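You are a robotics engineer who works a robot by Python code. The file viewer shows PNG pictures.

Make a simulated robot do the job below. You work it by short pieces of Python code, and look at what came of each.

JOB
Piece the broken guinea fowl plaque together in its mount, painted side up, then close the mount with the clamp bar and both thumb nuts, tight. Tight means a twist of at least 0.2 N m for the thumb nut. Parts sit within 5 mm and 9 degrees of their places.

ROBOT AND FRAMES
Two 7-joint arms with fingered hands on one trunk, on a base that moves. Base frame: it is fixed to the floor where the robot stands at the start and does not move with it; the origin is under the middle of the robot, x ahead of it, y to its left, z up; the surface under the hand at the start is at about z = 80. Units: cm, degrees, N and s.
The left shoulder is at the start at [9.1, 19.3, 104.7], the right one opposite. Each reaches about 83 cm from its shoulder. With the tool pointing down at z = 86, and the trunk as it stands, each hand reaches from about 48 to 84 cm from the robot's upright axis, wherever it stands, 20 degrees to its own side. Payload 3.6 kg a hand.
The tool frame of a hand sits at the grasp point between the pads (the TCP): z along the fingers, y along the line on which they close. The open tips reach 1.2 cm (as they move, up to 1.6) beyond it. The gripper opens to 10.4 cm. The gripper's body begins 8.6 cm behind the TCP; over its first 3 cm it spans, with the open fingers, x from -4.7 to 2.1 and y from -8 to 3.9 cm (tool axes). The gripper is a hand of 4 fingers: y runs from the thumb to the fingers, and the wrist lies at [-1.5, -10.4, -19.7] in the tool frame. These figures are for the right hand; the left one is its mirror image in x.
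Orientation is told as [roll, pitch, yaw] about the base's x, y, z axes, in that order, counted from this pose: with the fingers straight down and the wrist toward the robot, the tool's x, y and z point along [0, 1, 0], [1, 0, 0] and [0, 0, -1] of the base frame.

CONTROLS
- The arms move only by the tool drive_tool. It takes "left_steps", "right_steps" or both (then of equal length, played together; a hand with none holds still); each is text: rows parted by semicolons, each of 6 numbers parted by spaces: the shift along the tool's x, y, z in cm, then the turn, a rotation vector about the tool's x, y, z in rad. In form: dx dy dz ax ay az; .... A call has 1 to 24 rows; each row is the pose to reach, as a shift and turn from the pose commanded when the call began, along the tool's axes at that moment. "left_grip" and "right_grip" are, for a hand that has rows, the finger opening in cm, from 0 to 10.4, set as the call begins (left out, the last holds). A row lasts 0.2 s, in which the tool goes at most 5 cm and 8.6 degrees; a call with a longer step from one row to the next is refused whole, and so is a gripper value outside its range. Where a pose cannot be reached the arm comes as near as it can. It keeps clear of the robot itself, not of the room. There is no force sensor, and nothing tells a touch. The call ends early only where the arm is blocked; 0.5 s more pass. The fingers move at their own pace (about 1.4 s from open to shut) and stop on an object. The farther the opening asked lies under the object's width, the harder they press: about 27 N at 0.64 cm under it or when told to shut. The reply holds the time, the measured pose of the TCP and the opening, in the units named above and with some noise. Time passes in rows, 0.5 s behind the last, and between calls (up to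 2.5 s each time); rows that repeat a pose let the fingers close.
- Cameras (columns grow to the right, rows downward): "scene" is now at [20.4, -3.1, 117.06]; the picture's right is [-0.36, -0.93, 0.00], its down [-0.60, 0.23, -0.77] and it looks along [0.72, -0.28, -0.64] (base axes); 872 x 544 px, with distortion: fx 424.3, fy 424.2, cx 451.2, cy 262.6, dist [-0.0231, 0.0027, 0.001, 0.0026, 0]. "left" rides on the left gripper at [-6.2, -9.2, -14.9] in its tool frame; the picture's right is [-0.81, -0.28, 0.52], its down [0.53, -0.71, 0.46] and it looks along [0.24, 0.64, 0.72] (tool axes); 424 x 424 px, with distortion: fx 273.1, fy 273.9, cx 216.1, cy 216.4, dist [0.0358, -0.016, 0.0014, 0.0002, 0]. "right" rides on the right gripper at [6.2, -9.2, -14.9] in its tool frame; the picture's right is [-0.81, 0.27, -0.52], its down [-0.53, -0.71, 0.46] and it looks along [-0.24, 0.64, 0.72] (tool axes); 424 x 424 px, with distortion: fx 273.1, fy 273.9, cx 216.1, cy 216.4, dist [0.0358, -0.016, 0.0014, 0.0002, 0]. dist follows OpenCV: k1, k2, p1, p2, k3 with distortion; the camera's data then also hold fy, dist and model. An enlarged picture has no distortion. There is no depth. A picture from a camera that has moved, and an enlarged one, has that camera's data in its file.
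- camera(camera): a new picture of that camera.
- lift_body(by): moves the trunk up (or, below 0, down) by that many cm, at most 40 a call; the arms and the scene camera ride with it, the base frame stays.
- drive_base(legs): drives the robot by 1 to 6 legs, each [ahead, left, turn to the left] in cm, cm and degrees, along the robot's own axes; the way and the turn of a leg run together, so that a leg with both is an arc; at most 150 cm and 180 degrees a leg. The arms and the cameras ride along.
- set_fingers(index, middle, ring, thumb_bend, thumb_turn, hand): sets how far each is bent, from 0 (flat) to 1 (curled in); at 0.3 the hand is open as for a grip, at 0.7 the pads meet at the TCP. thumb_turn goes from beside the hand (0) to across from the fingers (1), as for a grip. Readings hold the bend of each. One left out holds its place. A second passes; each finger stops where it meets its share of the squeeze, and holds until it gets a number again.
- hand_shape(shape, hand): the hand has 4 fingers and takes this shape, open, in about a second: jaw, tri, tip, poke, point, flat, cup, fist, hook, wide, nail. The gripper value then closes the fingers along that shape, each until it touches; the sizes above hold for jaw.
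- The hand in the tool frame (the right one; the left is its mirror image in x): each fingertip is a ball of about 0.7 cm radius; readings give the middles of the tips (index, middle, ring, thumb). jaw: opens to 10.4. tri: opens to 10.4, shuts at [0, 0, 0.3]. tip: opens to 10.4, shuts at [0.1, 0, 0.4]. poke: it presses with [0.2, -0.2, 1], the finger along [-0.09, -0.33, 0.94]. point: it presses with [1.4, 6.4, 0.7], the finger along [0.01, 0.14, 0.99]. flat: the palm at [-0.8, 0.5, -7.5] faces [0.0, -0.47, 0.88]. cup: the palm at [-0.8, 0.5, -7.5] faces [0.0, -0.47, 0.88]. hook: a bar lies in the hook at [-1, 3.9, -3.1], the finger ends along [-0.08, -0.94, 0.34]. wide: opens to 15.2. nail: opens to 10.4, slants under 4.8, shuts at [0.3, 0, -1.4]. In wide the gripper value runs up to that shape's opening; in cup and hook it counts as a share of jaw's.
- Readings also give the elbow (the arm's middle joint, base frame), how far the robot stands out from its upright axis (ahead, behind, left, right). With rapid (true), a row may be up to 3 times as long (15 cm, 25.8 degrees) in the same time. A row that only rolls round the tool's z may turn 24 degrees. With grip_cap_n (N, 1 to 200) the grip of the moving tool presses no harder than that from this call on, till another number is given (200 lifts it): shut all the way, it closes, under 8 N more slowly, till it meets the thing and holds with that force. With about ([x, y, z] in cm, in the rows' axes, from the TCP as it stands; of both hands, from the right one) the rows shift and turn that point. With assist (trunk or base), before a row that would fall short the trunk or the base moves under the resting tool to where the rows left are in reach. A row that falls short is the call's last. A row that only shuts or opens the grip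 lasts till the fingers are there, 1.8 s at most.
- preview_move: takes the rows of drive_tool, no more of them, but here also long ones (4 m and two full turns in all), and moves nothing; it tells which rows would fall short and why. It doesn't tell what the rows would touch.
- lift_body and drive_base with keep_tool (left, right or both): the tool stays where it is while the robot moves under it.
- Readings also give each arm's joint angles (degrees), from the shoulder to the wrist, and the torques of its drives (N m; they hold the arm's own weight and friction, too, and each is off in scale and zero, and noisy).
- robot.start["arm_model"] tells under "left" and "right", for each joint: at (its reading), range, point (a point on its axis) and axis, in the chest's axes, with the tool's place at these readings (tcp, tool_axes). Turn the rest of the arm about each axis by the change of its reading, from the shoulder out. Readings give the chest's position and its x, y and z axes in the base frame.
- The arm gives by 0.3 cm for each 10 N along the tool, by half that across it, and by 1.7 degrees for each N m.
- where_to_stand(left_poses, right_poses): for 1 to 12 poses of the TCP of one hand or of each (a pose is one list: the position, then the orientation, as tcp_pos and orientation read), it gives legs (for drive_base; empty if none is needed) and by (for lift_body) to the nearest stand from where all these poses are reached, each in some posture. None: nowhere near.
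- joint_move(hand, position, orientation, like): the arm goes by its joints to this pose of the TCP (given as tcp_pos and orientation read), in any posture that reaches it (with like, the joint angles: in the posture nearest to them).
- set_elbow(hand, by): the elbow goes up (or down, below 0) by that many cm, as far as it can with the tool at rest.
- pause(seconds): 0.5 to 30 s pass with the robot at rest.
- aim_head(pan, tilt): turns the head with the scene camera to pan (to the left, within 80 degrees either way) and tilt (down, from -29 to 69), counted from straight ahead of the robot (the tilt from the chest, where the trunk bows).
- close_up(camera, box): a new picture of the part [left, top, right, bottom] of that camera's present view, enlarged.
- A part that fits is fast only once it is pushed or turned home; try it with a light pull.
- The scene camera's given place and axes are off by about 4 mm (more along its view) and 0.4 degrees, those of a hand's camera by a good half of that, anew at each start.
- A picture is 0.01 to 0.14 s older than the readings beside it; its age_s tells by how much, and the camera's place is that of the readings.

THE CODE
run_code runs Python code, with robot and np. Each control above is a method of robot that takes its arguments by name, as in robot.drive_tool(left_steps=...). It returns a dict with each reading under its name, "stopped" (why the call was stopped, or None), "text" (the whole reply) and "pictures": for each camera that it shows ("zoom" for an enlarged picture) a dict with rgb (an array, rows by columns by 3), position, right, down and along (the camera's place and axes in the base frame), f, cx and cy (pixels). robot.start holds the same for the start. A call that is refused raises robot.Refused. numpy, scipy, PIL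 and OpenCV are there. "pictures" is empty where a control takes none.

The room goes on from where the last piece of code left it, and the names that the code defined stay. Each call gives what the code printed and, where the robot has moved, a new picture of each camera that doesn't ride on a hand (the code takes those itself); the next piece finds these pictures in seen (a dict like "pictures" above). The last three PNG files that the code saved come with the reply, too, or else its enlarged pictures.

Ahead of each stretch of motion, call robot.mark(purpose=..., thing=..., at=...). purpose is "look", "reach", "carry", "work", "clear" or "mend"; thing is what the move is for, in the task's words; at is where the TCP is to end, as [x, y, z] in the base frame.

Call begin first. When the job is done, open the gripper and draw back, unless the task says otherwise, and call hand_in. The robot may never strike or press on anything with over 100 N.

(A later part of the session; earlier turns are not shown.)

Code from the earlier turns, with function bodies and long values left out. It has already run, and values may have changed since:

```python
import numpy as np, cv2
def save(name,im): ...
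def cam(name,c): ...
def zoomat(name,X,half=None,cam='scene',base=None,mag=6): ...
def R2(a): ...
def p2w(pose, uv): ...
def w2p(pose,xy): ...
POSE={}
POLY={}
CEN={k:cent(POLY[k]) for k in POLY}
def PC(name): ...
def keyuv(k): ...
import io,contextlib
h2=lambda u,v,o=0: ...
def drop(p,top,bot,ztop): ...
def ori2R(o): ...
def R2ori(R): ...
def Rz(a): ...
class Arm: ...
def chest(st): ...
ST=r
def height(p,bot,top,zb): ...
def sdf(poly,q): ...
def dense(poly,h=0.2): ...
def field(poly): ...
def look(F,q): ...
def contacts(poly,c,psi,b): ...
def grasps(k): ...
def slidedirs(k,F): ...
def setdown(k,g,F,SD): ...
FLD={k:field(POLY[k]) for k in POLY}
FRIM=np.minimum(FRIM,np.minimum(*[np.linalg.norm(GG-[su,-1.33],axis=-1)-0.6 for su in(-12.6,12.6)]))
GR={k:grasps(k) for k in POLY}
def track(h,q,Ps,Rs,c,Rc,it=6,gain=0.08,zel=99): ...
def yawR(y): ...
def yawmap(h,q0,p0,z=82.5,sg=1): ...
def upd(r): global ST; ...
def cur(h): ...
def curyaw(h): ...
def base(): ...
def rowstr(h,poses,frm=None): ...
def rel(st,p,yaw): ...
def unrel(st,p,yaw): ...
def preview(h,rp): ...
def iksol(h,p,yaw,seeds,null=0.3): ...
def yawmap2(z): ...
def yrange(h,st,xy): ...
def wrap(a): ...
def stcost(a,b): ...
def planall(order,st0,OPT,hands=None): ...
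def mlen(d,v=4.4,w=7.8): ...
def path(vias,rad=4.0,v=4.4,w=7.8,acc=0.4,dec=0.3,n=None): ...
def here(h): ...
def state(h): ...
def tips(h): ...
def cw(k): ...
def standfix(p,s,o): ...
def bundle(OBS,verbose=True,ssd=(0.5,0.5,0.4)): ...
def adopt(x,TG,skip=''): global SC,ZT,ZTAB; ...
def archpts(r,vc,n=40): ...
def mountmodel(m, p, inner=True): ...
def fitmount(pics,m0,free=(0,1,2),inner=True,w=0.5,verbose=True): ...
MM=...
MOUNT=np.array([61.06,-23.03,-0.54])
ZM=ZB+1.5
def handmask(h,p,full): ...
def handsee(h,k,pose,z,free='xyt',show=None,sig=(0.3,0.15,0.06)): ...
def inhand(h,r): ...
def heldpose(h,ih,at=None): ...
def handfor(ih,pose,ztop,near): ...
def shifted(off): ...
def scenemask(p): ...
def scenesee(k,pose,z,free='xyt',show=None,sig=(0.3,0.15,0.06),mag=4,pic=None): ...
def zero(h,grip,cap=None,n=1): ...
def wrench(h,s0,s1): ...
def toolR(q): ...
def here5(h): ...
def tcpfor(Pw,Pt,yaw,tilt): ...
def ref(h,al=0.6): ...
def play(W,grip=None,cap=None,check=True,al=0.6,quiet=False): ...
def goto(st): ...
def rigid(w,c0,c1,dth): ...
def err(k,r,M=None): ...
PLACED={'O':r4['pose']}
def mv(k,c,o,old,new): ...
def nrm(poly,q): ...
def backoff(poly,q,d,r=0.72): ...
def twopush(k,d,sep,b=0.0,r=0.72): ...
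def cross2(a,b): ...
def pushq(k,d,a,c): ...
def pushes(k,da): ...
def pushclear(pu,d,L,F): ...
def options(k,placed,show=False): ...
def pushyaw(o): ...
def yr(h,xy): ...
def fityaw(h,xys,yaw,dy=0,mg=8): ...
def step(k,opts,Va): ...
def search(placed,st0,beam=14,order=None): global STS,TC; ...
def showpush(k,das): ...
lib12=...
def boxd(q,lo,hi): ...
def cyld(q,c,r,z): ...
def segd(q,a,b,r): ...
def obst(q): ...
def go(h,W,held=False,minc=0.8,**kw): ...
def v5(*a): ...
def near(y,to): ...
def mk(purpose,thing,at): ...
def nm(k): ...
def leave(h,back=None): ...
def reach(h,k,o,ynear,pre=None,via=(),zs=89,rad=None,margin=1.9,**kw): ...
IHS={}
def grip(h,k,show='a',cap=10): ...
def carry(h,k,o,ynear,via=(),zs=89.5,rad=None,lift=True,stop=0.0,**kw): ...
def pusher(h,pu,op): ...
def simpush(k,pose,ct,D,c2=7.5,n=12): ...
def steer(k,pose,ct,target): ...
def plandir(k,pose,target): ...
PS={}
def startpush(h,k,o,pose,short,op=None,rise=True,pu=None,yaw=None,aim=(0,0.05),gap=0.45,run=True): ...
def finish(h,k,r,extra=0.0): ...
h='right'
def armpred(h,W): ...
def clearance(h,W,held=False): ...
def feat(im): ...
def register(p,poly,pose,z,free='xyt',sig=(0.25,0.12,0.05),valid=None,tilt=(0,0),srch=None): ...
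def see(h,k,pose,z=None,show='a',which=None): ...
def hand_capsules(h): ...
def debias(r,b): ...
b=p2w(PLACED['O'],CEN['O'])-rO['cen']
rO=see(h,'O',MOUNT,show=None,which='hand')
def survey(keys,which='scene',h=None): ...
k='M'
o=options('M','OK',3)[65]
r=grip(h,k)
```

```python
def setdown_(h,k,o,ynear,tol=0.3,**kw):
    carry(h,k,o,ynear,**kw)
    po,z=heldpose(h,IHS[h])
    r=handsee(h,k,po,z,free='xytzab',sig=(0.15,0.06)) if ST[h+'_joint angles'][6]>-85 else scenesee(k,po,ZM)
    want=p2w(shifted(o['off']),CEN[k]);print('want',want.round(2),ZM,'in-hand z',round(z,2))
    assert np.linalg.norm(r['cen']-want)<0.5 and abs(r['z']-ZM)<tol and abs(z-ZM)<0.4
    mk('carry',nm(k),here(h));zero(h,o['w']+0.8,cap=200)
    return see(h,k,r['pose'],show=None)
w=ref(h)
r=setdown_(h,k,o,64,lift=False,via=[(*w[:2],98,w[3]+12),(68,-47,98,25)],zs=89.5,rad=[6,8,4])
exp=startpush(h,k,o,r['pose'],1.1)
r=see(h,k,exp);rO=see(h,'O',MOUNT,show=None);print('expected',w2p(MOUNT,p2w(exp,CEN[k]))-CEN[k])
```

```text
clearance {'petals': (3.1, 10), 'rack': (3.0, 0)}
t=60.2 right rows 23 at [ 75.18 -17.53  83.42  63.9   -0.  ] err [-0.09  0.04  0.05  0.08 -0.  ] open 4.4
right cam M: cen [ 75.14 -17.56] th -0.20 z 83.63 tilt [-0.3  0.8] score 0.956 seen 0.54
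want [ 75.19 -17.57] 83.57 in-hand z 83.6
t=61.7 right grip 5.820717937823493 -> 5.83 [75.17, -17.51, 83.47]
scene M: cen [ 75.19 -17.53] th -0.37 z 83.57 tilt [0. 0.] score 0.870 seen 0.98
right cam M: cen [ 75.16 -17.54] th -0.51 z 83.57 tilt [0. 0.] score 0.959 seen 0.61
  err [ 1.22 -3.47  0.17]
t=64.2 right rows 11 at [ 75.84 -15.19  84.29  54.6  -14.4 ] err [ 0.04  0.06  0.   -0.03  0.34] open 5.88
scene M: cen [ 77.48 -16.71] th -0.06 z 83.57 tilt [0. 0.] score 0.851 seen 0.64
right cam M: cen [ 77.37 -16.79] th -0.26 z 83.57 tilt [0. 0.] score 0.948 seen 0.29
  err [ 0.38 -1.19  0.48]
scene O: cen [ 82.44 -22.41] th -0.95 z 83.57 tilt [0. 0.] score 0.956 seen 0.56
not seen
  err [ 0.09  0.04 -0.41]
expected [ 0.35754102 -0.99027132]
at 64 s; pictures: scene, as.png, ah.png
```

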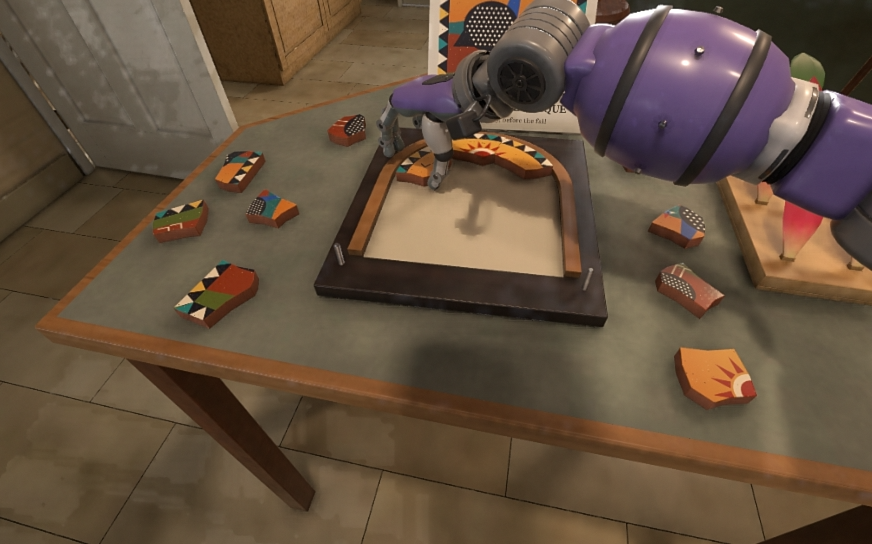

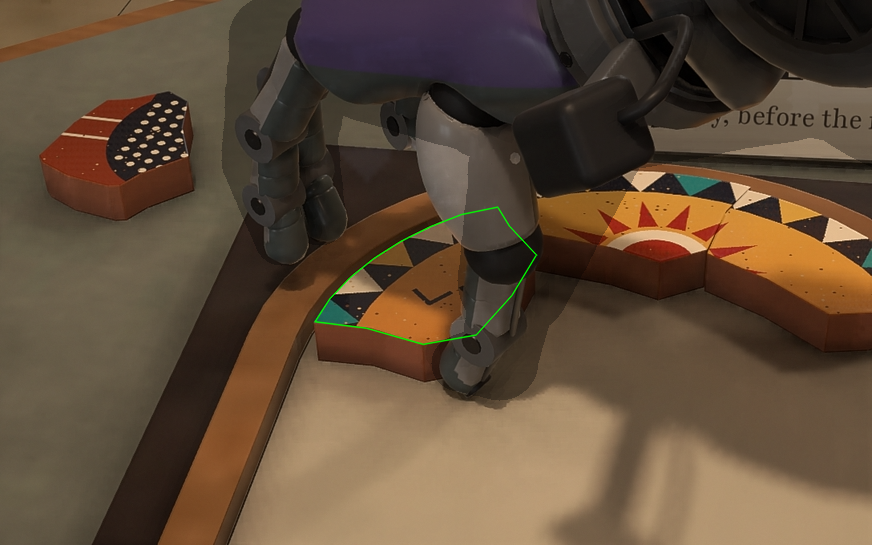

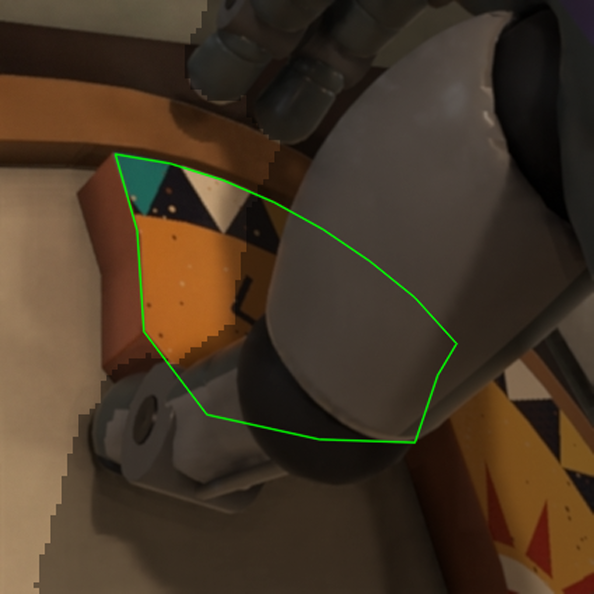

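```python
finish(h,k,r,extra=0.03)
r=see(h,k,MOUNT,which='scene');PLACED[k]=r['pose'];survey('OK')
PLAN=search('OKM',base(),beam=12)
```

```text
push [1.25 0.44] predict [-0.06  0.06  0.35]
t=65.5 right rows 4 at [ 76.99 -14.83  84.34  54.8  -14.6 ] err [-0.05 -0.02  0.05  0.17  0.14] open 5.9
scene M: cen [ 78.76 -16.33] th -0.32 z 83.57 tilt [0. 0.] score 0.844 seen 0.64
  err [-0.02  0.09  0.22]
O [ 0.1   0.03 -0.38] (0.96,0.66); K [ 0.04 -0.14  0.91] (0.96,1.00); 
cost 84.15676390393902
J left pick [ 11. -50.  15.] -84 [41. -7.] place [ 28. -45.  15.] -16 [51. 10.] psi -15 ang 3 w 5.4 L 2.9@15 thumb 15 an 4 base 0.0
G right pick [ 28. -45.  15.] 6 [ 56. -16.] place [ 28. -45.  15.] 139 [48.  6.] psi 140 ang 8 w 5.0 L 3.8@20 sideR 131 an 1 base 2.2
N right pick [ 28. -45.  15.] 92 [ 28. -52.] place [ 28. -45.  15.] 9 [45.  3.] psi 10 ang 7 w 6.0 L 3.6@-5 thumb -5 an 16 base 0.0
C left pick [ 28. -45.  15.] 95 [61. 40.] place [ 28. -45.  15.] -86 [45. 17.] psi -85 ang 7 w 4.1 L 5.3@25 sideL -78 an 3 base 3.1
P right pick [ 28. -45.  15.] -28 [ 53. -65.] place [ 32. -35.  15.] 199 [41.  5.] psi -160 ang 4 w 5.9 L 2.6@20 fingers -157 an 1 base 1.5
H right pick [ 24. -30.  15.] 146 [ 42. -30.] place [ 24. -30.  15.] -26 [45. -6.] psi -25 ang 4 w 5.2 L 2.8@5 thumb 5 an 11 base 0.0
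D left pick [ 24. -30.  15.] -109 [51. 19.] place [ 24. -30.  15.] -31 [43. -8.] psi -30 ang 11 w 5.1 L 2.7@-20 thumb -20 an 1 base 0.0
E right pick [ 24. -30.  15.] 10 [69. 10.] place [ 24. -30.  15.] 104 [43. -2.] psi 105 ang 13 w 6.6 L 1.9@-10 sideR 92 an 1 base 3.7
F right pick [ 24. -30.  15.] 7 [ 73. -36.] place [ 11. -25.  15.] 4 [ 51. -21.] psi 5 ang 6 w 6.0 L 2.6@-5 thumb -5 an 5 base 0.0
B left pick [ 11. -25.  15.] -14 [50. 14.] place [ 11. -25.  15.] -1 [52. -4.] psi 0 ang 5 w 7.0 L 2.4@5 thumb 5 an 5 base 0.0
I right pick [ 11. -25.  15.] 131 [ 44. -34.] place [ 11. -25.  15.] -21 [ 51. -15.] psi -20 ang 9 w 3.3 L 2.4@-10 thumb -10 an 19 base 0.0
A left pick [ 11. -25.  15.] -70 [62. 22.] place [ 11. -25.  15.] 74 [ 50. -10.] psi 75 ang 5 w 5.4 L 2.7@50 thumb 50 an 7 base 0.0
L right pick [ 11. -25.  15.] -42 [ 26. -51.] place [ 24. -50.  15.] -1 [41.  9.] psi 0 ang 7 w 4.8 L 2.4@-5 thumb -5 an 5 base 0.0
Q right pick [ 24. -50.  15.] 6 [ 64. -52.] place [ 24. -50.  15.] 89 [41. 15.] psi 90 ang 7 w 5.4 L 3.6@0 sideR 103 an 0 base 3.8
at 65 s; pictures: scene, as.png
```

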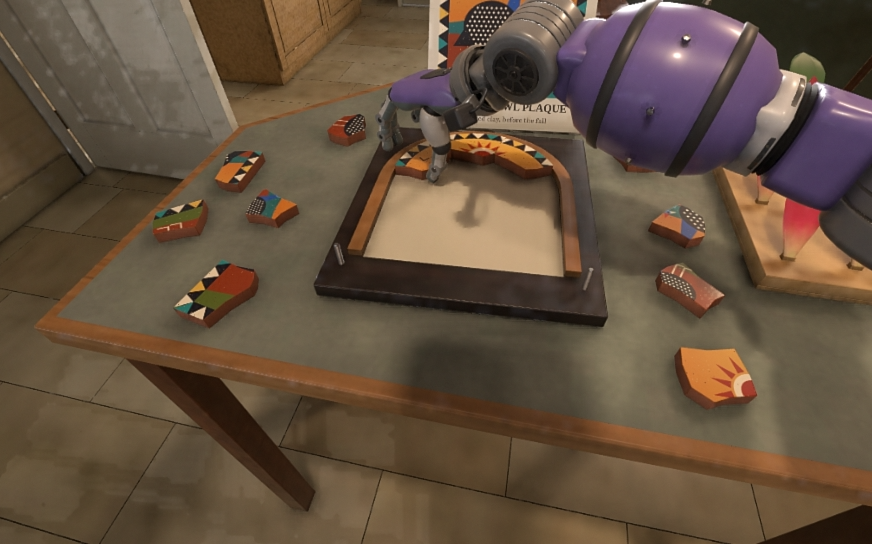

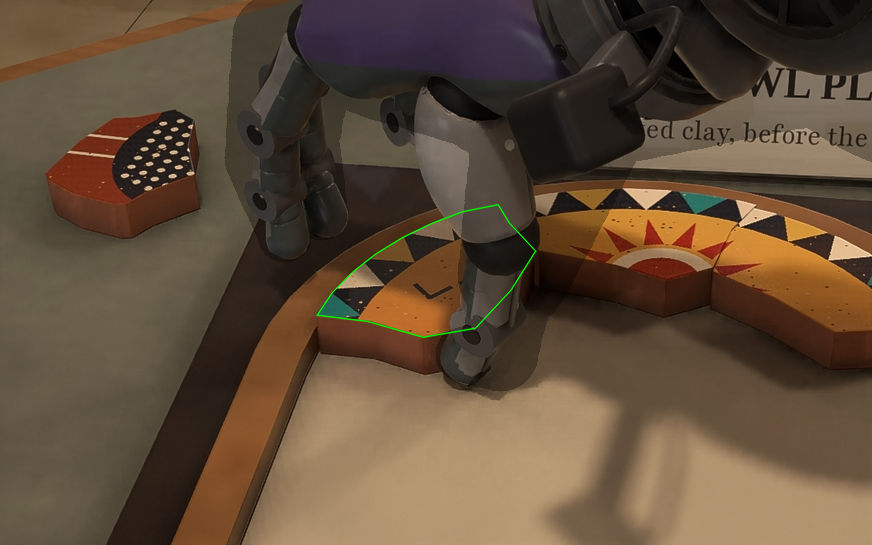

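```python
k='J';op=options('J','OKM')
def show(k,op,ps):
    for p in ps:
        if p in op:
            o=op[p];pu=o['push'];print(f"  {k} psi {p} tot {o['tot']:.1f} ang {o['ang']:.0f} b {o['b']:.1f} w {o['w']:.1f} L {o['L']:.1f}@{o['da']}",'direct' if pu is None else f"{pu['type']} psi {pu['psi']:.0f} an {pu['an']:.0f} base {pu['base']:.1f}")
show(k,op,range(145,180,5));showpush('J',(0,5,10,15))
S3=np.array([29,-45,15.]);o=op[160]
a,ya=rel(base(),np.r_[p2w(POSE[k],o['g']),81.3],160+POSE[k][2]);b_,yb=rel(S3,np.r_[p2w(MOUNT,o['g']+o['off']),83.4],160);print(a,ya,b_,yb)
print(preview('right',[(62,0,89,42),(*a[:2],89,ya),(*a,ya),(*a[:2],90,ya),(*b_[:2],90,yb),(*b_,yb),(b_[0]+3,b_[1],84,yb+10)])['text'])
```

```text
J psi 145 tot 4.7 ang 15 b -0.0 w 5.7 L 2.4@35 sideR psi 146 an 1 base 2.6
  J psi 150 tot 3.7 ang 10 b -0.0 w 5.6 L 2.7@35 sideR psi 146 an 1 base 2.6
  J psi 155 tot 3.6 ang 7 b -0.0 w 5.5 L 3.0@35 sideR psi 146 an 1 base 2.6
  J psi 160 tot 3.5 ang 6 b -0.2 w 5.5 L 3.3@50 sideR psi 161 an 1 base 2.4
  J psi 165 tot 3.7 ang 6 b -0.2 w 5.5 L 3.5@45 sideR psi 161 an 4 base 3.0
  J psi 170 tot 3.3 ang 3 b -0.2 w 5.5 L 4.0@55 sideR psi 168 an 2 base 3.2
  J psi 175 tot 3.8 ang 8 b -0.0 w 5.5 L 2.5@0 fingers psi 168 an 5 base 1.4
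J 0 thumb psi 0 an 13 base 0.0 [[-2.3, 12.8]]
J 0 fingers psi 168 an 5 base 1.4 [[-3.0, 13.0], [-1.3, 12.6]]
J 0 sideL psi -120 an 6 base 1.6 [[-3.7, 13.1], [-1.2, 12.6]]
J 0 sideR psi 98 an 6 base 1.6 [[-3.7, 13.1], [-1.2, 12.6]]
J 0 sideL psi -115 an 15 base 2.0 [[-3.4, 13.1], [-0.9, 12.8]]
J 0 sideR psi 103 an 15 base 2.0 [[-3.4, 13.1], [-0.9, 12.8]]
J 0 sideL psi -109 an 7 base 1.4 [[-3.2, 13.0], [-0.6, 13.0]]
J 0 sideR psi 110 an 7 base 1.4 [[-3.2, 13.0], [-0.6, 13.0]]
J 0 sideL psi -114 an 13 base 1.8 [[-4.0, 13.3], [-0.9, 12.8]]
J 0 sideR psi 97 an 13 base 1.8 [[-4.0, 13.3], [-0.9, 12.8]]
J 0 sideL psi -108 an 12 base 2.6 [[-3.8, 13.1], [-0.6, 13.0]]
J 0 sideR psi 103 an 12 base 2.6 [[-3.8, 13.1], [-0.6, 13.0]]
J 0 sideL psi -103 an 8 base 2.0 [[-3.5, 13.1], [-0.3, 13.2]]
J 0 sideR psi 108 an 8 base 2.0 [[-3.5, 13.1], [-0.3, 13.2]]
J 0 sideL psi -109 an 11 base 2.4 [[-4.3, 13.4], [-0.6, 13.0]]
J 0 sideR psi 97 an 11 base 2.4 [[-4.3, 13.4], [-0.6, 13.0]]
J 0 sideL psi -104 an 4 base 3.1 [[-4.1, 13.3], [-0.3, 13.2]]
J 0 sideR psi 102 an 4 base 3.1 [[-4.1, 13.3], [-0.3, 13.2]]
J 0 sideL psi -99 an 6 base 2.6 [[-3.8, 13.1], [0.0, 13.4]]
J 0 sideR psi 107 an 6 base 2.6 [[-3.8, 13.1], [0.0, 13.4]]
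J 5 sideL psi -109 an 9 base 2.0 [[-3.2, 13.0], [-0.6, 13.0]]
J 5 sideR psi 109 an 9 base 2.0 [[-3.2, 13.0], [-0.6, 13.0]]
J 5 sideL psi -103 an 1 base 1.4 [[-2.9, 12.9], [-0.3, 13.2]]
J 5 sideR psi 115 an 1 base 1.4 [[-2.9, 12.9], [-0.3, 13.2]]
J 5 sideL psi -108 an 11 base 1.9 [[-3.8, 13.1], [-0.6, 13.0]]
J 5 sideR psi 103 an 11 base 1.9 [[-3.8, 13.1], [-0.6, 13.0]]
J 5 sideL psi -103 an 8 base 2.6 [[-3.5, 13.1], [-0.3, 13.2]]
J 5 sideR psi 108 an 8 base 2.6 [[-3.5, 13.1], [-0.3, 13.2]]
J 5 sideL psi -98 an 2 base 2.0 [[-3.2, 13.0], [0.0, 13.4]]
J 5 sideR psi 113 an 2 base 2.0 [[-3.2, 13.0], [0.0, 13.4]]
J 5 sideL psi -104 an 5 base 2.4 [[-4.1, 13.3], [-0.3, 13.2]]
J 5 sideR psi 101 an 5 base 2.4 [[-4.1, 13.3], [-0.3, 13.2]]
J 5 sideL psi -99 an 4 base 3.2 [[-3.8, 13.2], [0.0, 13.4]]
J 5 sideR psi 107 an 4 base 3.2 [[-3.8, 13.2], [0.0, 13.4]]
J 5 sideL psi -95 an 3 base 2.6 [[-3.5, 13.1], [0.3, 13.6]]
J 5 sideR psi 111 an 3 base 2.6 [[-3.5, 13.1], [0.3, 13.6]]
J 10 sideL psi -103 an 2 base 2.0 [[-2.9, 12.9], [-0.3, 13.2]]
J 10 sideR psi 115 an 2 base 2.0 [[-2.9, 12.9], [-0.3, 13.2]]
J 10 sideL psi -97 an 7 base 1.4 [[-2.6, 12.9], [-0.0, 13.4]]
J 10 sideR psi 121 an 7 base 1.4 [[-2.6, 12.9], [-0.0, 13.4]]
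J 10 sideL psi -103 an 8 base 2.0 [[-3.5, 13.1], [-0.3, 13.2]]
J 10 sideR psi 107 an 8 base 2.0 [[-3.5, 13.1], [-0.3, 13.2]]
J 10 sideL psi -99 an 2 base 2.6 [[-3.2, 13.0], [-0.0, 13.4]]
J 10 sideR psi 112 an 2 base 2.6 [[-3.2, 13.0], [-0.0, 13.4]]
J 10 sideL psi -94 an 5 base 2.0 [[-2.9, 12.9], [0.3, 13.6]]
J 10 sideR psi 117 an 5 base 2.0 [[-2.9, 12.9], [0.3, 13.6]]
J 10 sideL psi -100 an 2 base 2.5 [[-3.8, 13.2], [-0.0, 13.4]]
J 10 sideR psi 106 an 2 base 2.5 [[-3.8, 13.2], [-0.0, 13.4]]
J 10 sideL psi -96 an 2 base 3.2 [[-3.5, 13.1], [0.3, 13.6]]
J 10 sideR psi 110 an 2 base 3.2 [[-3.5, 13.1], [0.3, 13.6]]
J 10 sideL psi -92 an 4 base 2.6 [[-3.2, 13.0], [0.5, 13.8]]
J 10 sideR psi 114 an 4 base 2.6 [[-3.2, 13.0], [0.5, 13.8]]
J 15 thumb psi 15 an 4 base 0.0 [[-1.1, 12.7]]
J 15 sideL psi -98 an 5 base 2.0 [[-2.6, 12.9], [-0.0, 13.4]]
J 15 sideR psi 120 an 5 base 2.0 [[-2.6, 12.9], [-0.0, 13.4]]
J 15 sideL psi -92 an 13 base 1.4 [[-2.2, 12.8], [0.2, 13.6]]
J 15 sideR psi 126 an 13 base 1.4 [[-2.2, 12.8], [0.2, 13.6]]
J 15 sideL psi -99 an 2 base 2.0 [[-3.2, 13.0], [-0.0, 13.4]]
J 15 sideR psi 112 an 2 base 2.0 [[-3.2, 13.0], [-0.0, 13.4]]
J 15 sideL psi -94 an 5 base 2.6 [[-2.9, 12.9], [0.2, 13.6]]
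J 15 sideR psi 116 an 5 base 2.6 [[-2.9, 12.9], [0.2, 13.6]]
J 15 sideL psi -90 an 11 base 2.0 [[-2.6, 12.9], [0.5, 13.7]]
J 15 sideR psi 121 an 11 base 2.0 [[-2.6, 12.9], [0.5, 13.7]]
J 15 sideL psi -96 an 1 base 2.6 [[-3.5, 13.1], [0.2, 13.6]]
J 15 sideR psi 110 an 1 base 2.6 [[-3.5, 13.1], [0.2, 13.6]]
J 15 sideL psi -92 an 5 base 3.2 [[-3.2, 13.0], [0.5, 13.7]]
J 15 sideR psi 114 an 5 base 3.2 [[-3.2, 13.0], [0.5, 13.7]]
J 15 sideL psi -87 an 2 base 2.4 [[-2.9, 12.9], [0.8, 14.0]]
J 15 sideR psi 118 an 2 base 2.4 [[-2.9, 12.9], [0.8, 14.0]]
[ 35.36144289 -26.73542998  81.3       ] 75.9120576955913 [50.08047456  8.60063848 83.4       ] 145.0
every row is in reach
right fingertips at the last pose, as now bent (base frame): [[56.1, -7.9, 83.4], [56.4, -6.2, 83.4], [60.9, -5.3, 89.4], [63.5, -8.3, 83.5]]
at 65 s; pictures: scene
```

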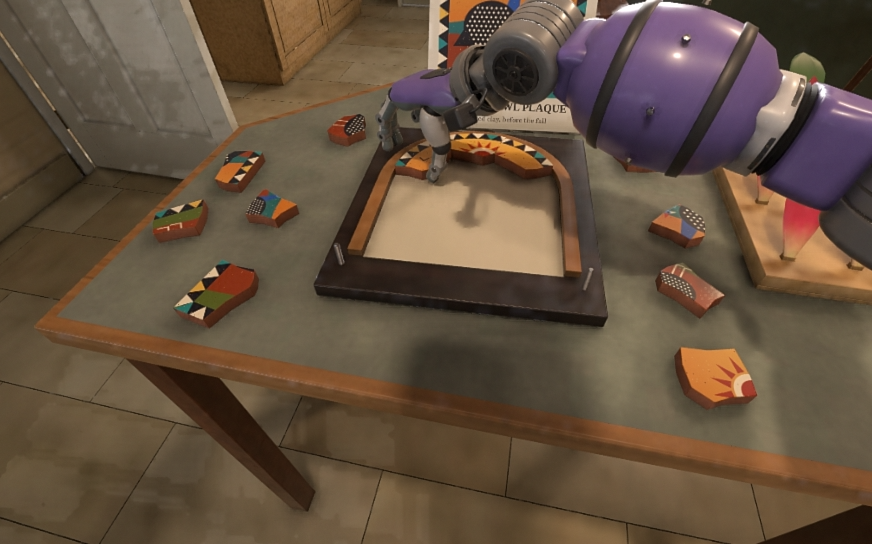

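```python
def placedfield(placed):
    F=FRIM
    for j in placed: F=np.minimum(F,FLD[j])
    return F
def custom(k,placed,psi,da,ptype,ppsi=None):
    F=placedfield(placed);g=min([g for g in GR[k] if g['psi']==psi],key=lambda g:g['cost']);d,L,cl=slidedirs(k,F)[da]
    sg=np.array([-1,1,1])[:,None];fp=np.concatenate([g['tips']+sg*g['a']*e for e in (0,.4,.8)]);fc=look(F,fp[None]+L[:,None,None]*d).min(1)-0.72
    ok=(fc>0.22)&(cl>0.3);assert ok.any();i=np.argmax(ok)
    pu=None
    if ptype: pu=min([p for p in pushes(k,da) if p['type']==ptype],key=lambda p:p['an']/25+(1.2/p['base'] if p['base'] else 0)+abs(wrap(p['psi']-(psi if ppsi is None else ppsi)))/60)
    o=dict(g,L=L[i],da=da,off=d*L[i],push=pu,tot=0);show(k,{psi:o},[psi]);print('  slide clearance',cl[:i+1:3].round(2),'pusher clearance',None if pu is None else round(pushclear(pu,d,L[i],F),2),'finger clearance',fc[:i+1:3].round(2),'tips',g['tips'].round(1).tolist(),None if pu is None else pu['pts'].round(1).tolist())
    return o
lib12=lib12.replace("mid=q-0.72*n","mid=q-0.6*n");
import re
src=lib12[lib12.index('def startpush'):lib12.index('def finish')];exec(src)
o=custom('J','OKM',170,0,'fingers')
reach(h,k,o,100,pre=leave(h,PS[h]['back']),zs=89)
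r=grip(h,k);state(h)
```

```text
J psi 170 tot 0.0 ang 4 b -0.0 w 5.5 L 2.5@0 fingers psi 168 an 5 base 1.4
  slide clearance [-0.    0.07  0.13  0.19  0.25  0.3   0.36  0.42  0.48] pusher clearance 2.06 finger clearance [-2.19 -1.9  -1.6  -1.31 -1.01 -0.72 -0.44 -0.16  0.13] tips [[-1.6, 19.7], [-3.5, 13.1], [-2.0, 12.7]] [[-3.0, 13.0], [-1.3, 12.6]]
clearance {'petals': (5.6, 13)}
t=68.7 right rows 14 at [ 51.9  -46.5   81.13 100.6   -0.3 ] err [-0.16 -0.13 -0.21 -0.41 -0.3 ] open 7.57
t=70.0 right grip 0 -> 5.18 [51.88, -46.51, 81.16]
right cam J: cen [ 52.11 -46.89] th -67.55 z 81.63 tilt [0.6 0. ] score 0.970 seen 0.52
moved [ 0.05 -0.52] 1.4 tips to outline [0.66 0.58 0.68] tip z [0.86 0.86 0.86]
{'tcp_pos': [51.88, -46.51, 81.16], 'orientation': [-0.1, -0.2, 100.9], 'opening': 5.18, 'bend': [0.52, 0.53, 0.95, 0.47, 1.0], 'fingertips': [[0.89, 3.0, 0.35], [-0.77, 2.87, 0.35], [-2.52, -0.7, -5.61], [-0.01, -3.84, 0.32]], 'joint angles': [100.1, 92.4, -71.7, 126.2, 118.8, -62.4, -61.6], 'joint torques': [6.42, 4.7, 5.82, 0.39, 0.44, 0.21, 0.02], 'elbow': [34.44, -76.11, 104.26]} base [10.75, -29.8, 15.1] chest [18.25, -28.12, 105.3] t 70.0
at 70 s; pictures: scene, a.png
```

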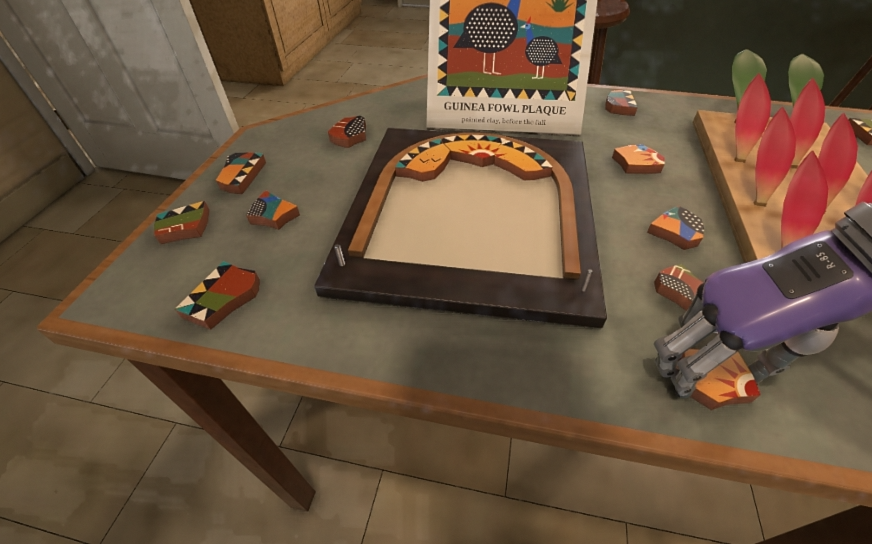

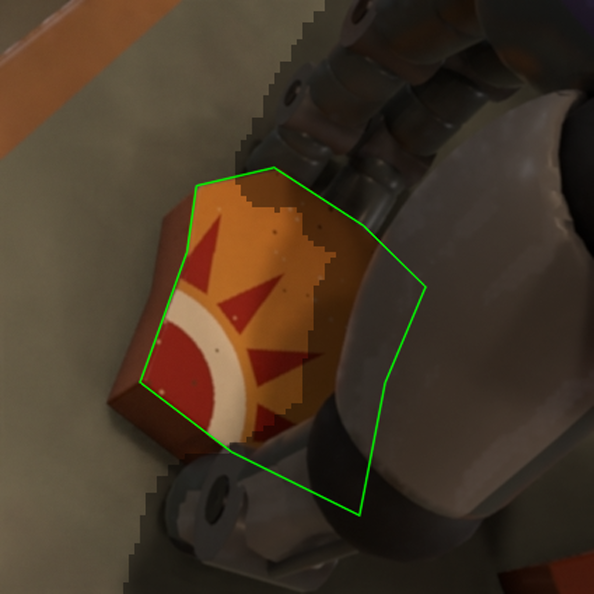

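```python
def carry_drive(h,k,o,ynear,st,via=(),zs=89.5,zl=None,rad=None):
    ih=IHS[h];t=v5(handfor(ih,shifted(o['off']),ZM,ynear));mk('carry',nm(k),t);w=ref(h)
    pr,yr_=rel(np.array(st,float),np.r_[t[:2],zs],t[3]);pw,yw=unrel(base(),pr,yr_)
    go(h,path([w,v5(w[:2],zl or zs,w[3])]+[v5(*v) for v in via]+[v5(pw,yw)],rad=rad or [4]+[7]*len(via)),held=True)
    goto(st);print(ST[h+'_elbow'],here(h).round(1))
def release(h,k,o):
    T=np.array(ST[h+'_fingertips']);op=max(2*(max(-T[3,1],T[0,1],T[1,1])-0.72)+0.7,ST[h+'_opening']+1.2)
    mk('carry',nm(k),here(h));zero(h,op,cap=200)
def setdown_(h,k,o,ynear,tol=0.3,**kw):
    carry(h,k,o,ynear,**kw)
    po,z=heldpose(h,IHS[h])
    r=handsee(h,k,po,z,free='xytzab',sig=(0.15,0.06)) if ST[h+'_joint angles'][6]>-85 else scenesee(k,po,ZM)
    want=p2w(shifted(o['off']),CEN[k]);print('want',want.round(2),ZM,'in-hand z',round(z,2),'elbow',ST[h+'_elbow'])
    assert np.linalg.norm(r['cen']-want)<0.5 and abs(r['z']-ZM)<tol and abs(z-ZM)<0.4
    release(h,k,o)
    return see(h,k,r['pose'],show=None)
carry_drive(h,k,o,170,S3)
cam('s5','scene');zoomat('s5_m',[73,-23,82],base=PC('s5'),mag=2);m=fitmount([PC('s5_m')],MM,inner=False)
po,z=heldpose(h,IHS[h]);print(p2w(po,CEN[k]),z);r=scenesee(k,po,z,show='a');survey('OKM')
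```

```text
t=73.1 right rows 13 at [ 56.16  -5.62  89.39 167.9    0.2 ] err [ 0.05  0.18 -0.11 -0.11  0.2 ] open 4.7
base [29.19, -45.57, 14.9] t 75.5 chest [36.5, -43.38, 105.29]
[70.33, -46.81, 105.67] [ 74.4 -21.   89.3 167.8]
mount [ 61.075 -22.997  -0.457  82.076   0.888  10.535  12.121  13.386  -0.142] n 76 med 0.007
[ 74.88515688 -20.95836704] 89.79479317217137
scene J: cen [ 74.73 -21.18] th -0.18 z 89.79 tilt [0. 0.] score 0.753 seen 0.89
O [ 0.08  0.03 -0.44] (0.86,0.98); K [ 0.01 -0.16  0.89] (0.99,1.00); M not seen;
at 76 s; pictures: scene, a.png
```

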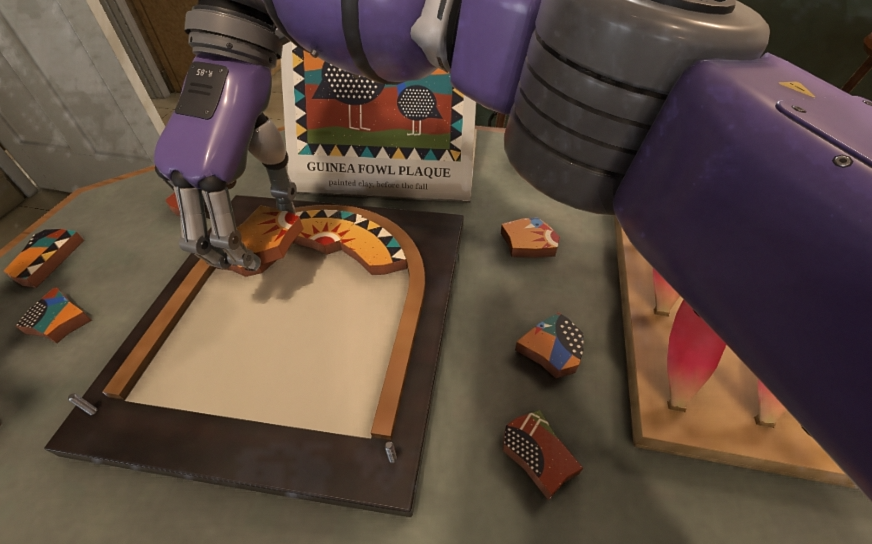

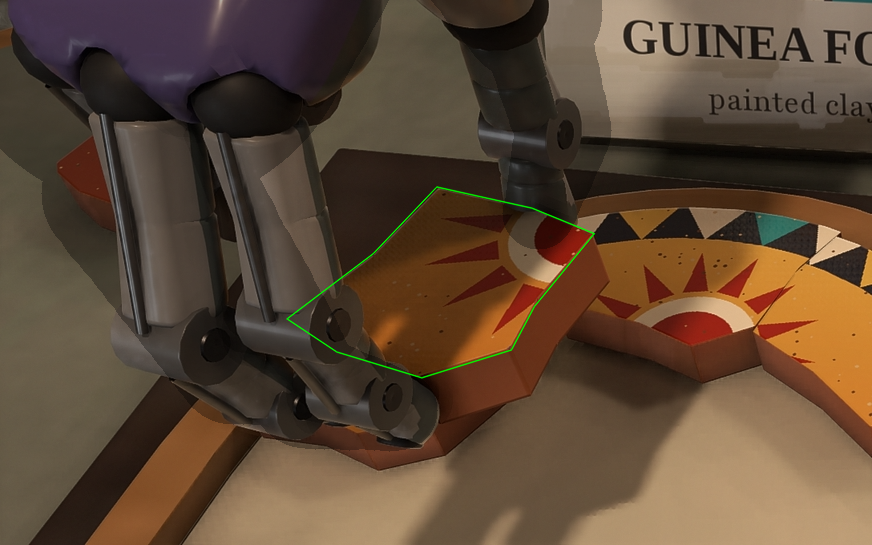

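```python
r=scenesee(k,po,z,free='xytzab',show='a',mag=6);state(h);print(tips(h).round(2), sdf(POLY[k],w2p(r['pose'],tips(h)[[0,1,3]])).round(2))
p=cam('tmp','right');save('b',p['rgb'])
```

```text
scene J: cen [ 75.79 -20.4 ] th -0.41 z 88.75 tilt [ 1.  -0.3] score 0.799 seen 0.89
{'tcp_pos': [74.45, -21.02, 89.32], 'orientation': [0.1, 0.3, 167.8], 'opening': 4.68, 'bend': [0.53, 0.54, 1.0, 0.49, 1.0], 'fingertips': [[0.85, 2.88, 0.33], [-0.92, 2.78, 0.36], [-2.55, -0.52, -6.61], [-0.03, -3.61, 0.28]], 'joint angles': [127.8, -8.6, -80.7, 42.1, 121.6, -103.5, -95.4], 'joint torques': [18.53, 0.46, 4.63, 0.78, 0.61, -0.14, 0.09], 'elbow': [70.33, -46.81, 105.67]} base [29.19, -45.57, 14.9] chest [36.5, -43.38, 105.29] t 75.5
[[ 71.46 -21.24  88.98]
 [ 71.93 -19.53  88.94]
 [ 75.47 -18.62  95.93]
 [ 77.99 -21.75  89.06]] [ 1.36  1.24 -0.23]
at 76 s; pictures: a.png, b.png
```

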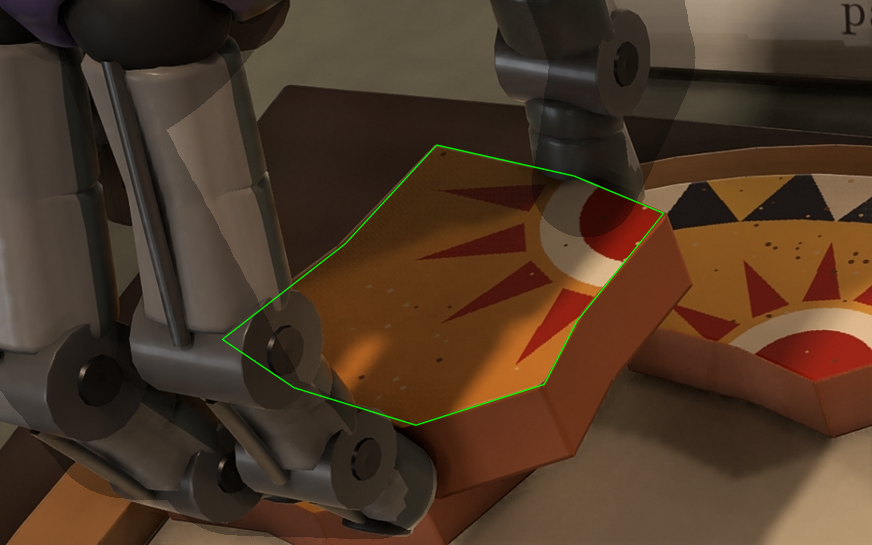

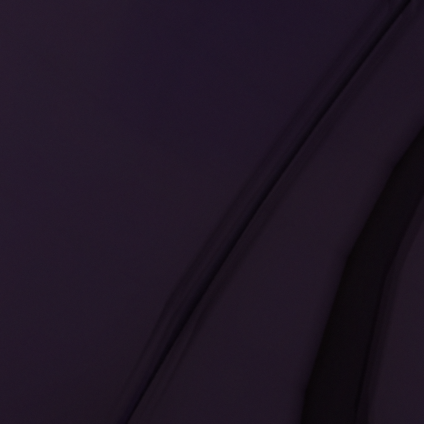

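```python
r=scenesee(k,po,89.72,pic=r['name']);print(sdf(POLY[k],w2p(r['pose'],tips(h)[[0,1,3]])).round(2))
IHS[h]=inhand(h,r)
t=v5(handfor(IHS[h],shifted(o['off']),ZM,170));t[2]-=0.02;w=ref(h)
go(h,path([w,v5(t[:2],86.5,t[3]),t],rad=2,dec=0.16),held=True)
po,z=heldpose(h,IHS[h]);r=scenesee(k,po,ZM,show='a');want=p2w(shifted(o['off']),CEN[k]);print(want,z,ST[h+'_elbow'])
assert np.linalg.norm(r['cen']-want)<0.4
release(h,k,o);r=see(h,k,r['pose'],show='b')
```

```text
scene J: cen [ 74.8  -21.12] th -0.21 z 89.72 tilt [0. 0.] score 0.757 seen 0.89
[0.51 0.45 0.5 ]
t=77.0 right rows 5 at [ 7.468e+01 -2.090e+01  8.328e+01  1.674e+02  1.000e-01] err [ 0.2   0.01  0.13 -0.07  0.1 ] open 4.74
scene J: cen [ 75.02 -21.01] th -0.81 z 83.57 tilt [0. 0.] score 0.743 seen 0.91
[ 74.83610789 -21.01396233] 83.68 [70.48, -46.68, 102.67]
t=78.5 right grip 6.4799999999999995 -> 6.91 [74.7, -20.91, 83.26]
scene J: cen [ 75.1  -21.02] th -0.49 z 83.57 tilt [0. 0.] score 0.791 seen 0.97
  err [ 0.01 -2.24  0.05]
at 78 s; pictures: scene, a.png, bs.png
```

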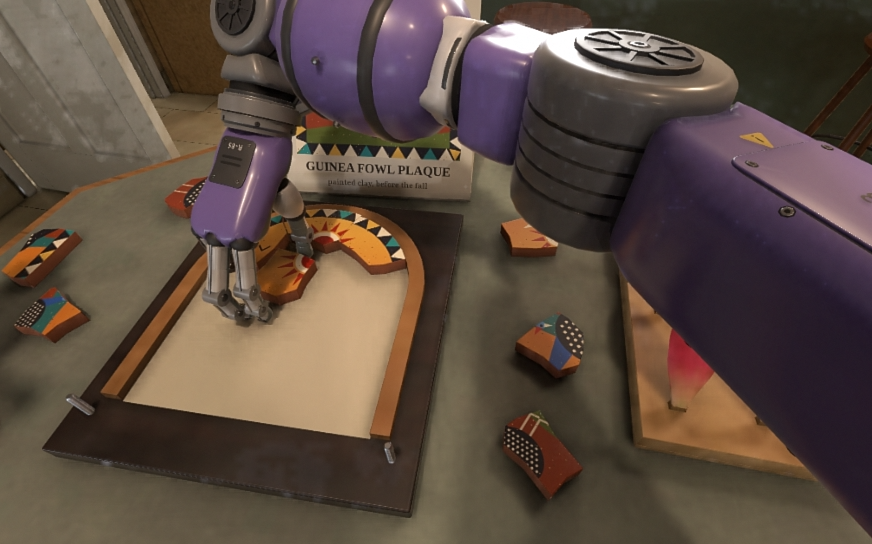

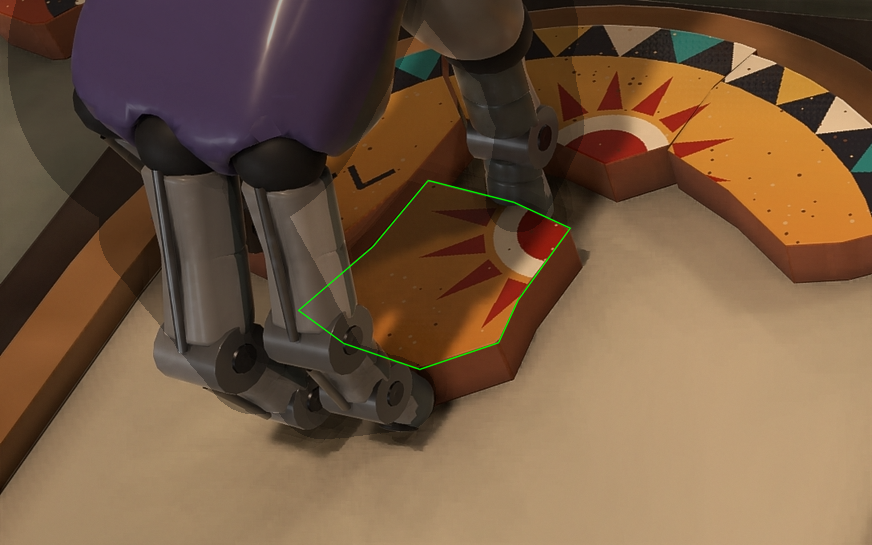

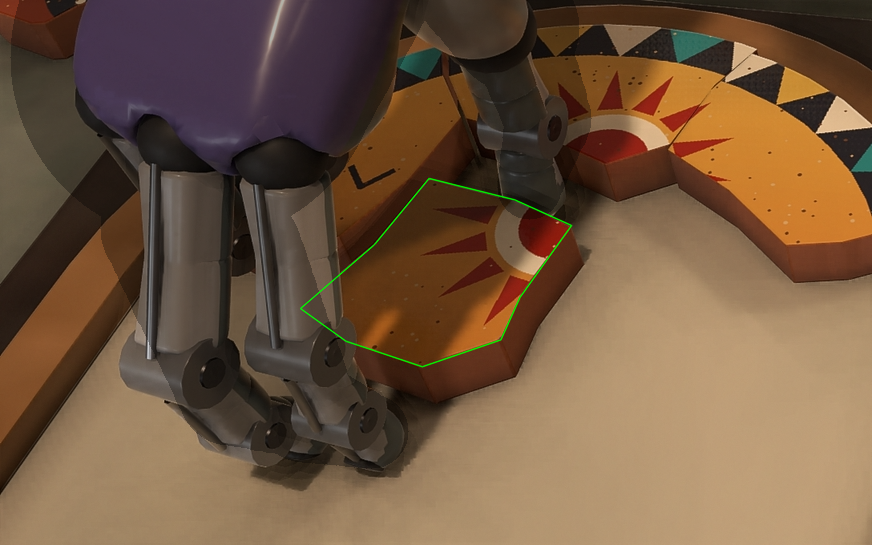

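```python
print(ST[h+'_fingertips'],ST[h+'_opening'])
exp=startpush(h,k,o,r['pose'],0.3,rise=False,op=6.7,gap=0.8)
print(ST[h+'_fingertips'],tips(h).round(2));r=see(h,k,exp);print('expected',w2p(MOUNT,p2w(exp,CEN[k]))-CEN[k])
```

```text
[[0.95, 4.01, 0.38], [-0.86, 4.32, 0.36], [-2.47, -0.67, -5.53], [-0.04, -4.13, 0.31]] 6.91
t=81.0 right rows 8 at [ 77.24 -21.84  84.25 167.5   11.4 ] err [-0.14  0.   -0.01 -0.12  0.06] open 6.32
[[0.95, 4.01, 0.38], [-0.78, 3.9, 0.38], [-2.58, -0.73, -5.48], [0.04, -3.97, 0.34]] [[ 73.27 -21.93  83.08]
 [ 73.75 -20.27  83.11]
 [ 77.44 -19.25  89.77]
 [ 81.1  -22.74  84.7 ]]
scene J: cen [ 76.95 -22.04] th 0.40 z 83.57 tilt [0. 0.] score 0.843 seen 0.98
  err [ 1.01 -0.37  0.94]
expected [ 0.00089021 -0.24999868]
at 81 s; pictures: scene, as.png
```

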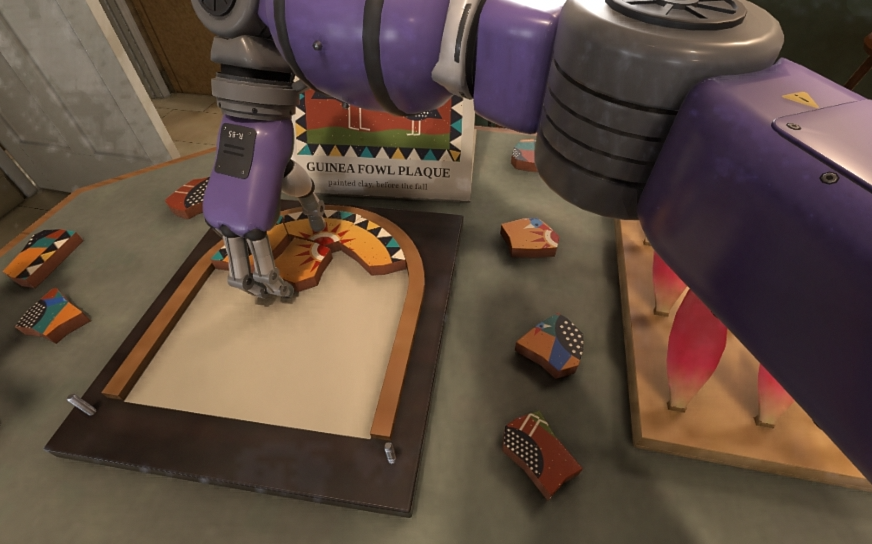

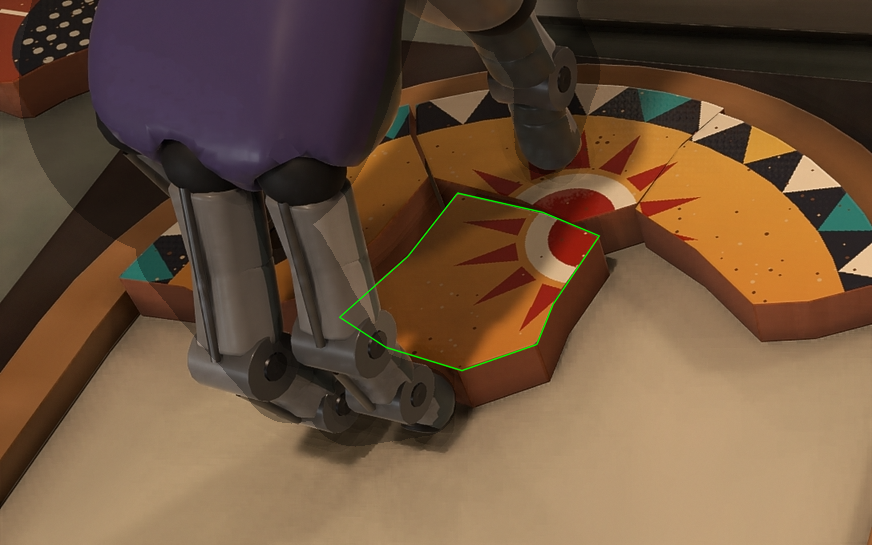

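```python
survey('OKM');print(err('J',r));d=plandir(k,r['pose'],shifted(np.array([0,0.03])));da=int(round(np.degrees(np.arctan2(-d[0],d[1]))));print(da)
def pushinfo(k,da,types=('sideR','sideL','thumb','fingers')):
    d=np.array([-np.sin(np.radians(da)),np.cos(np.radians(da))])
    for i,pu in enumerate(pushes(k,da)):
        if pu['type'] in types:
            ns=[nrm(POLY[k],q) for q in pu['pts']]
            print(i,pu['type'],f"psi {pu['psi']:.0f} an {pu['an']:.0f} base {pu['base']:.1f}",pu['pts'].round(1).tolist(),'normals',[round(float(wrap(np.degrees(np.arctan2(-n[0],n[1]))-da))) for n in ns])
pushinfo(k,da,('sideR','thumb'));pushinfo(k,da+7,('sideR','thumb'))
```

```text
O [ 0.09  0.03 -0.38] (0.92,0.78); K [ 0.02 -0.15  0.89] (0.99,1.00); M not seen; 
[ 1.01 -0.37  0.94]
68
3 sideR psi -174 an 9 base 1.4 [[0.3, 13.6], [0.9, 16.1]] normals [-34, 13]
5 sideR psi -168 an 12 base 2.0 [[0.6, 13.8], [1.0, 16.4]] normals [-27, 13]
7 sideR psi -165 an 5 base 1.7 [[0.8, 14.1], [1.0, 16.7]] normals [-1, 13]
9 sideR psi 178 an 9 base 2.0 [[0.0, 13.4], [1.0, 16.5]] normals [-34, 13]
11 sideR psi -177 an 15 base 2.6 [[0.3, 13.6], [1.0, 16.7]] normals [-34, 13]
13 sideR psi -172 an 15 base 2.0 [[0.6, 13.8], [1.0, 17.0]] normals [-26, 13]
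15 sideR psi 173 an 9 base 2.6 [[-0.3, 13.2], [1.0, 16.8]] normals [-34, 13]
17 sideR psi 177 an 14 base 3.2 [[0.0, 13.4], [1.1, 17.1]] normals [-34, 13]
19 sideR psi -179 an 18 base 2.6 [[0.3, 13.6], [1.1, 17.3]] normals [-34, 13]
0 thumb psi 75 an 17 base 0.0 [[0.8, 15.7]] normals [6]
5 sideR psi -166 an 8 base 1.6 [[0.7, 13.9], [1.0, 16.5]] normals [-26, 6]
7 sideR psi -164 an 4 base 2.5 [[0.9, 14.2], [1.0, 16.8]] normals [0, 6]
9 sideR psi -165 an 12 base 2.1 [[0.9, 14.5], [1.1, 17.1]] normals [17, 6]
11 sideR psi -176 an 17 base 2.0 [[0.4, 13.7], [1.0, 16.8]] normals [-41, 6]
13 sideR psi -171 an 13 base 2.8 [[0.7, 13.9], [1.1, 17.1]] normals [-26, 6]
15 sideR psi -169 an 3 base 2.5 [[0.9, 14.2], [1.1, 17.4]] normals [0, 6]
17 sideR psi 178 an 17 base 2.7 [[0.1, 13.4], [1.1, 17.1]] normals [-41, 6]
19 sideR psi -178 an 22 base 3.2 [[0.4, 13.7], [1.1, 17.4]] normals [-41, 6]
21 sideR psi -174 an 15 base 2.8 [[0.7, 13.9], [1.2, 17.7]] normals [-25, 6]
at 81 s; pictures: 285_zoom.png, 287_zoom.png, 289_zoom.png
```

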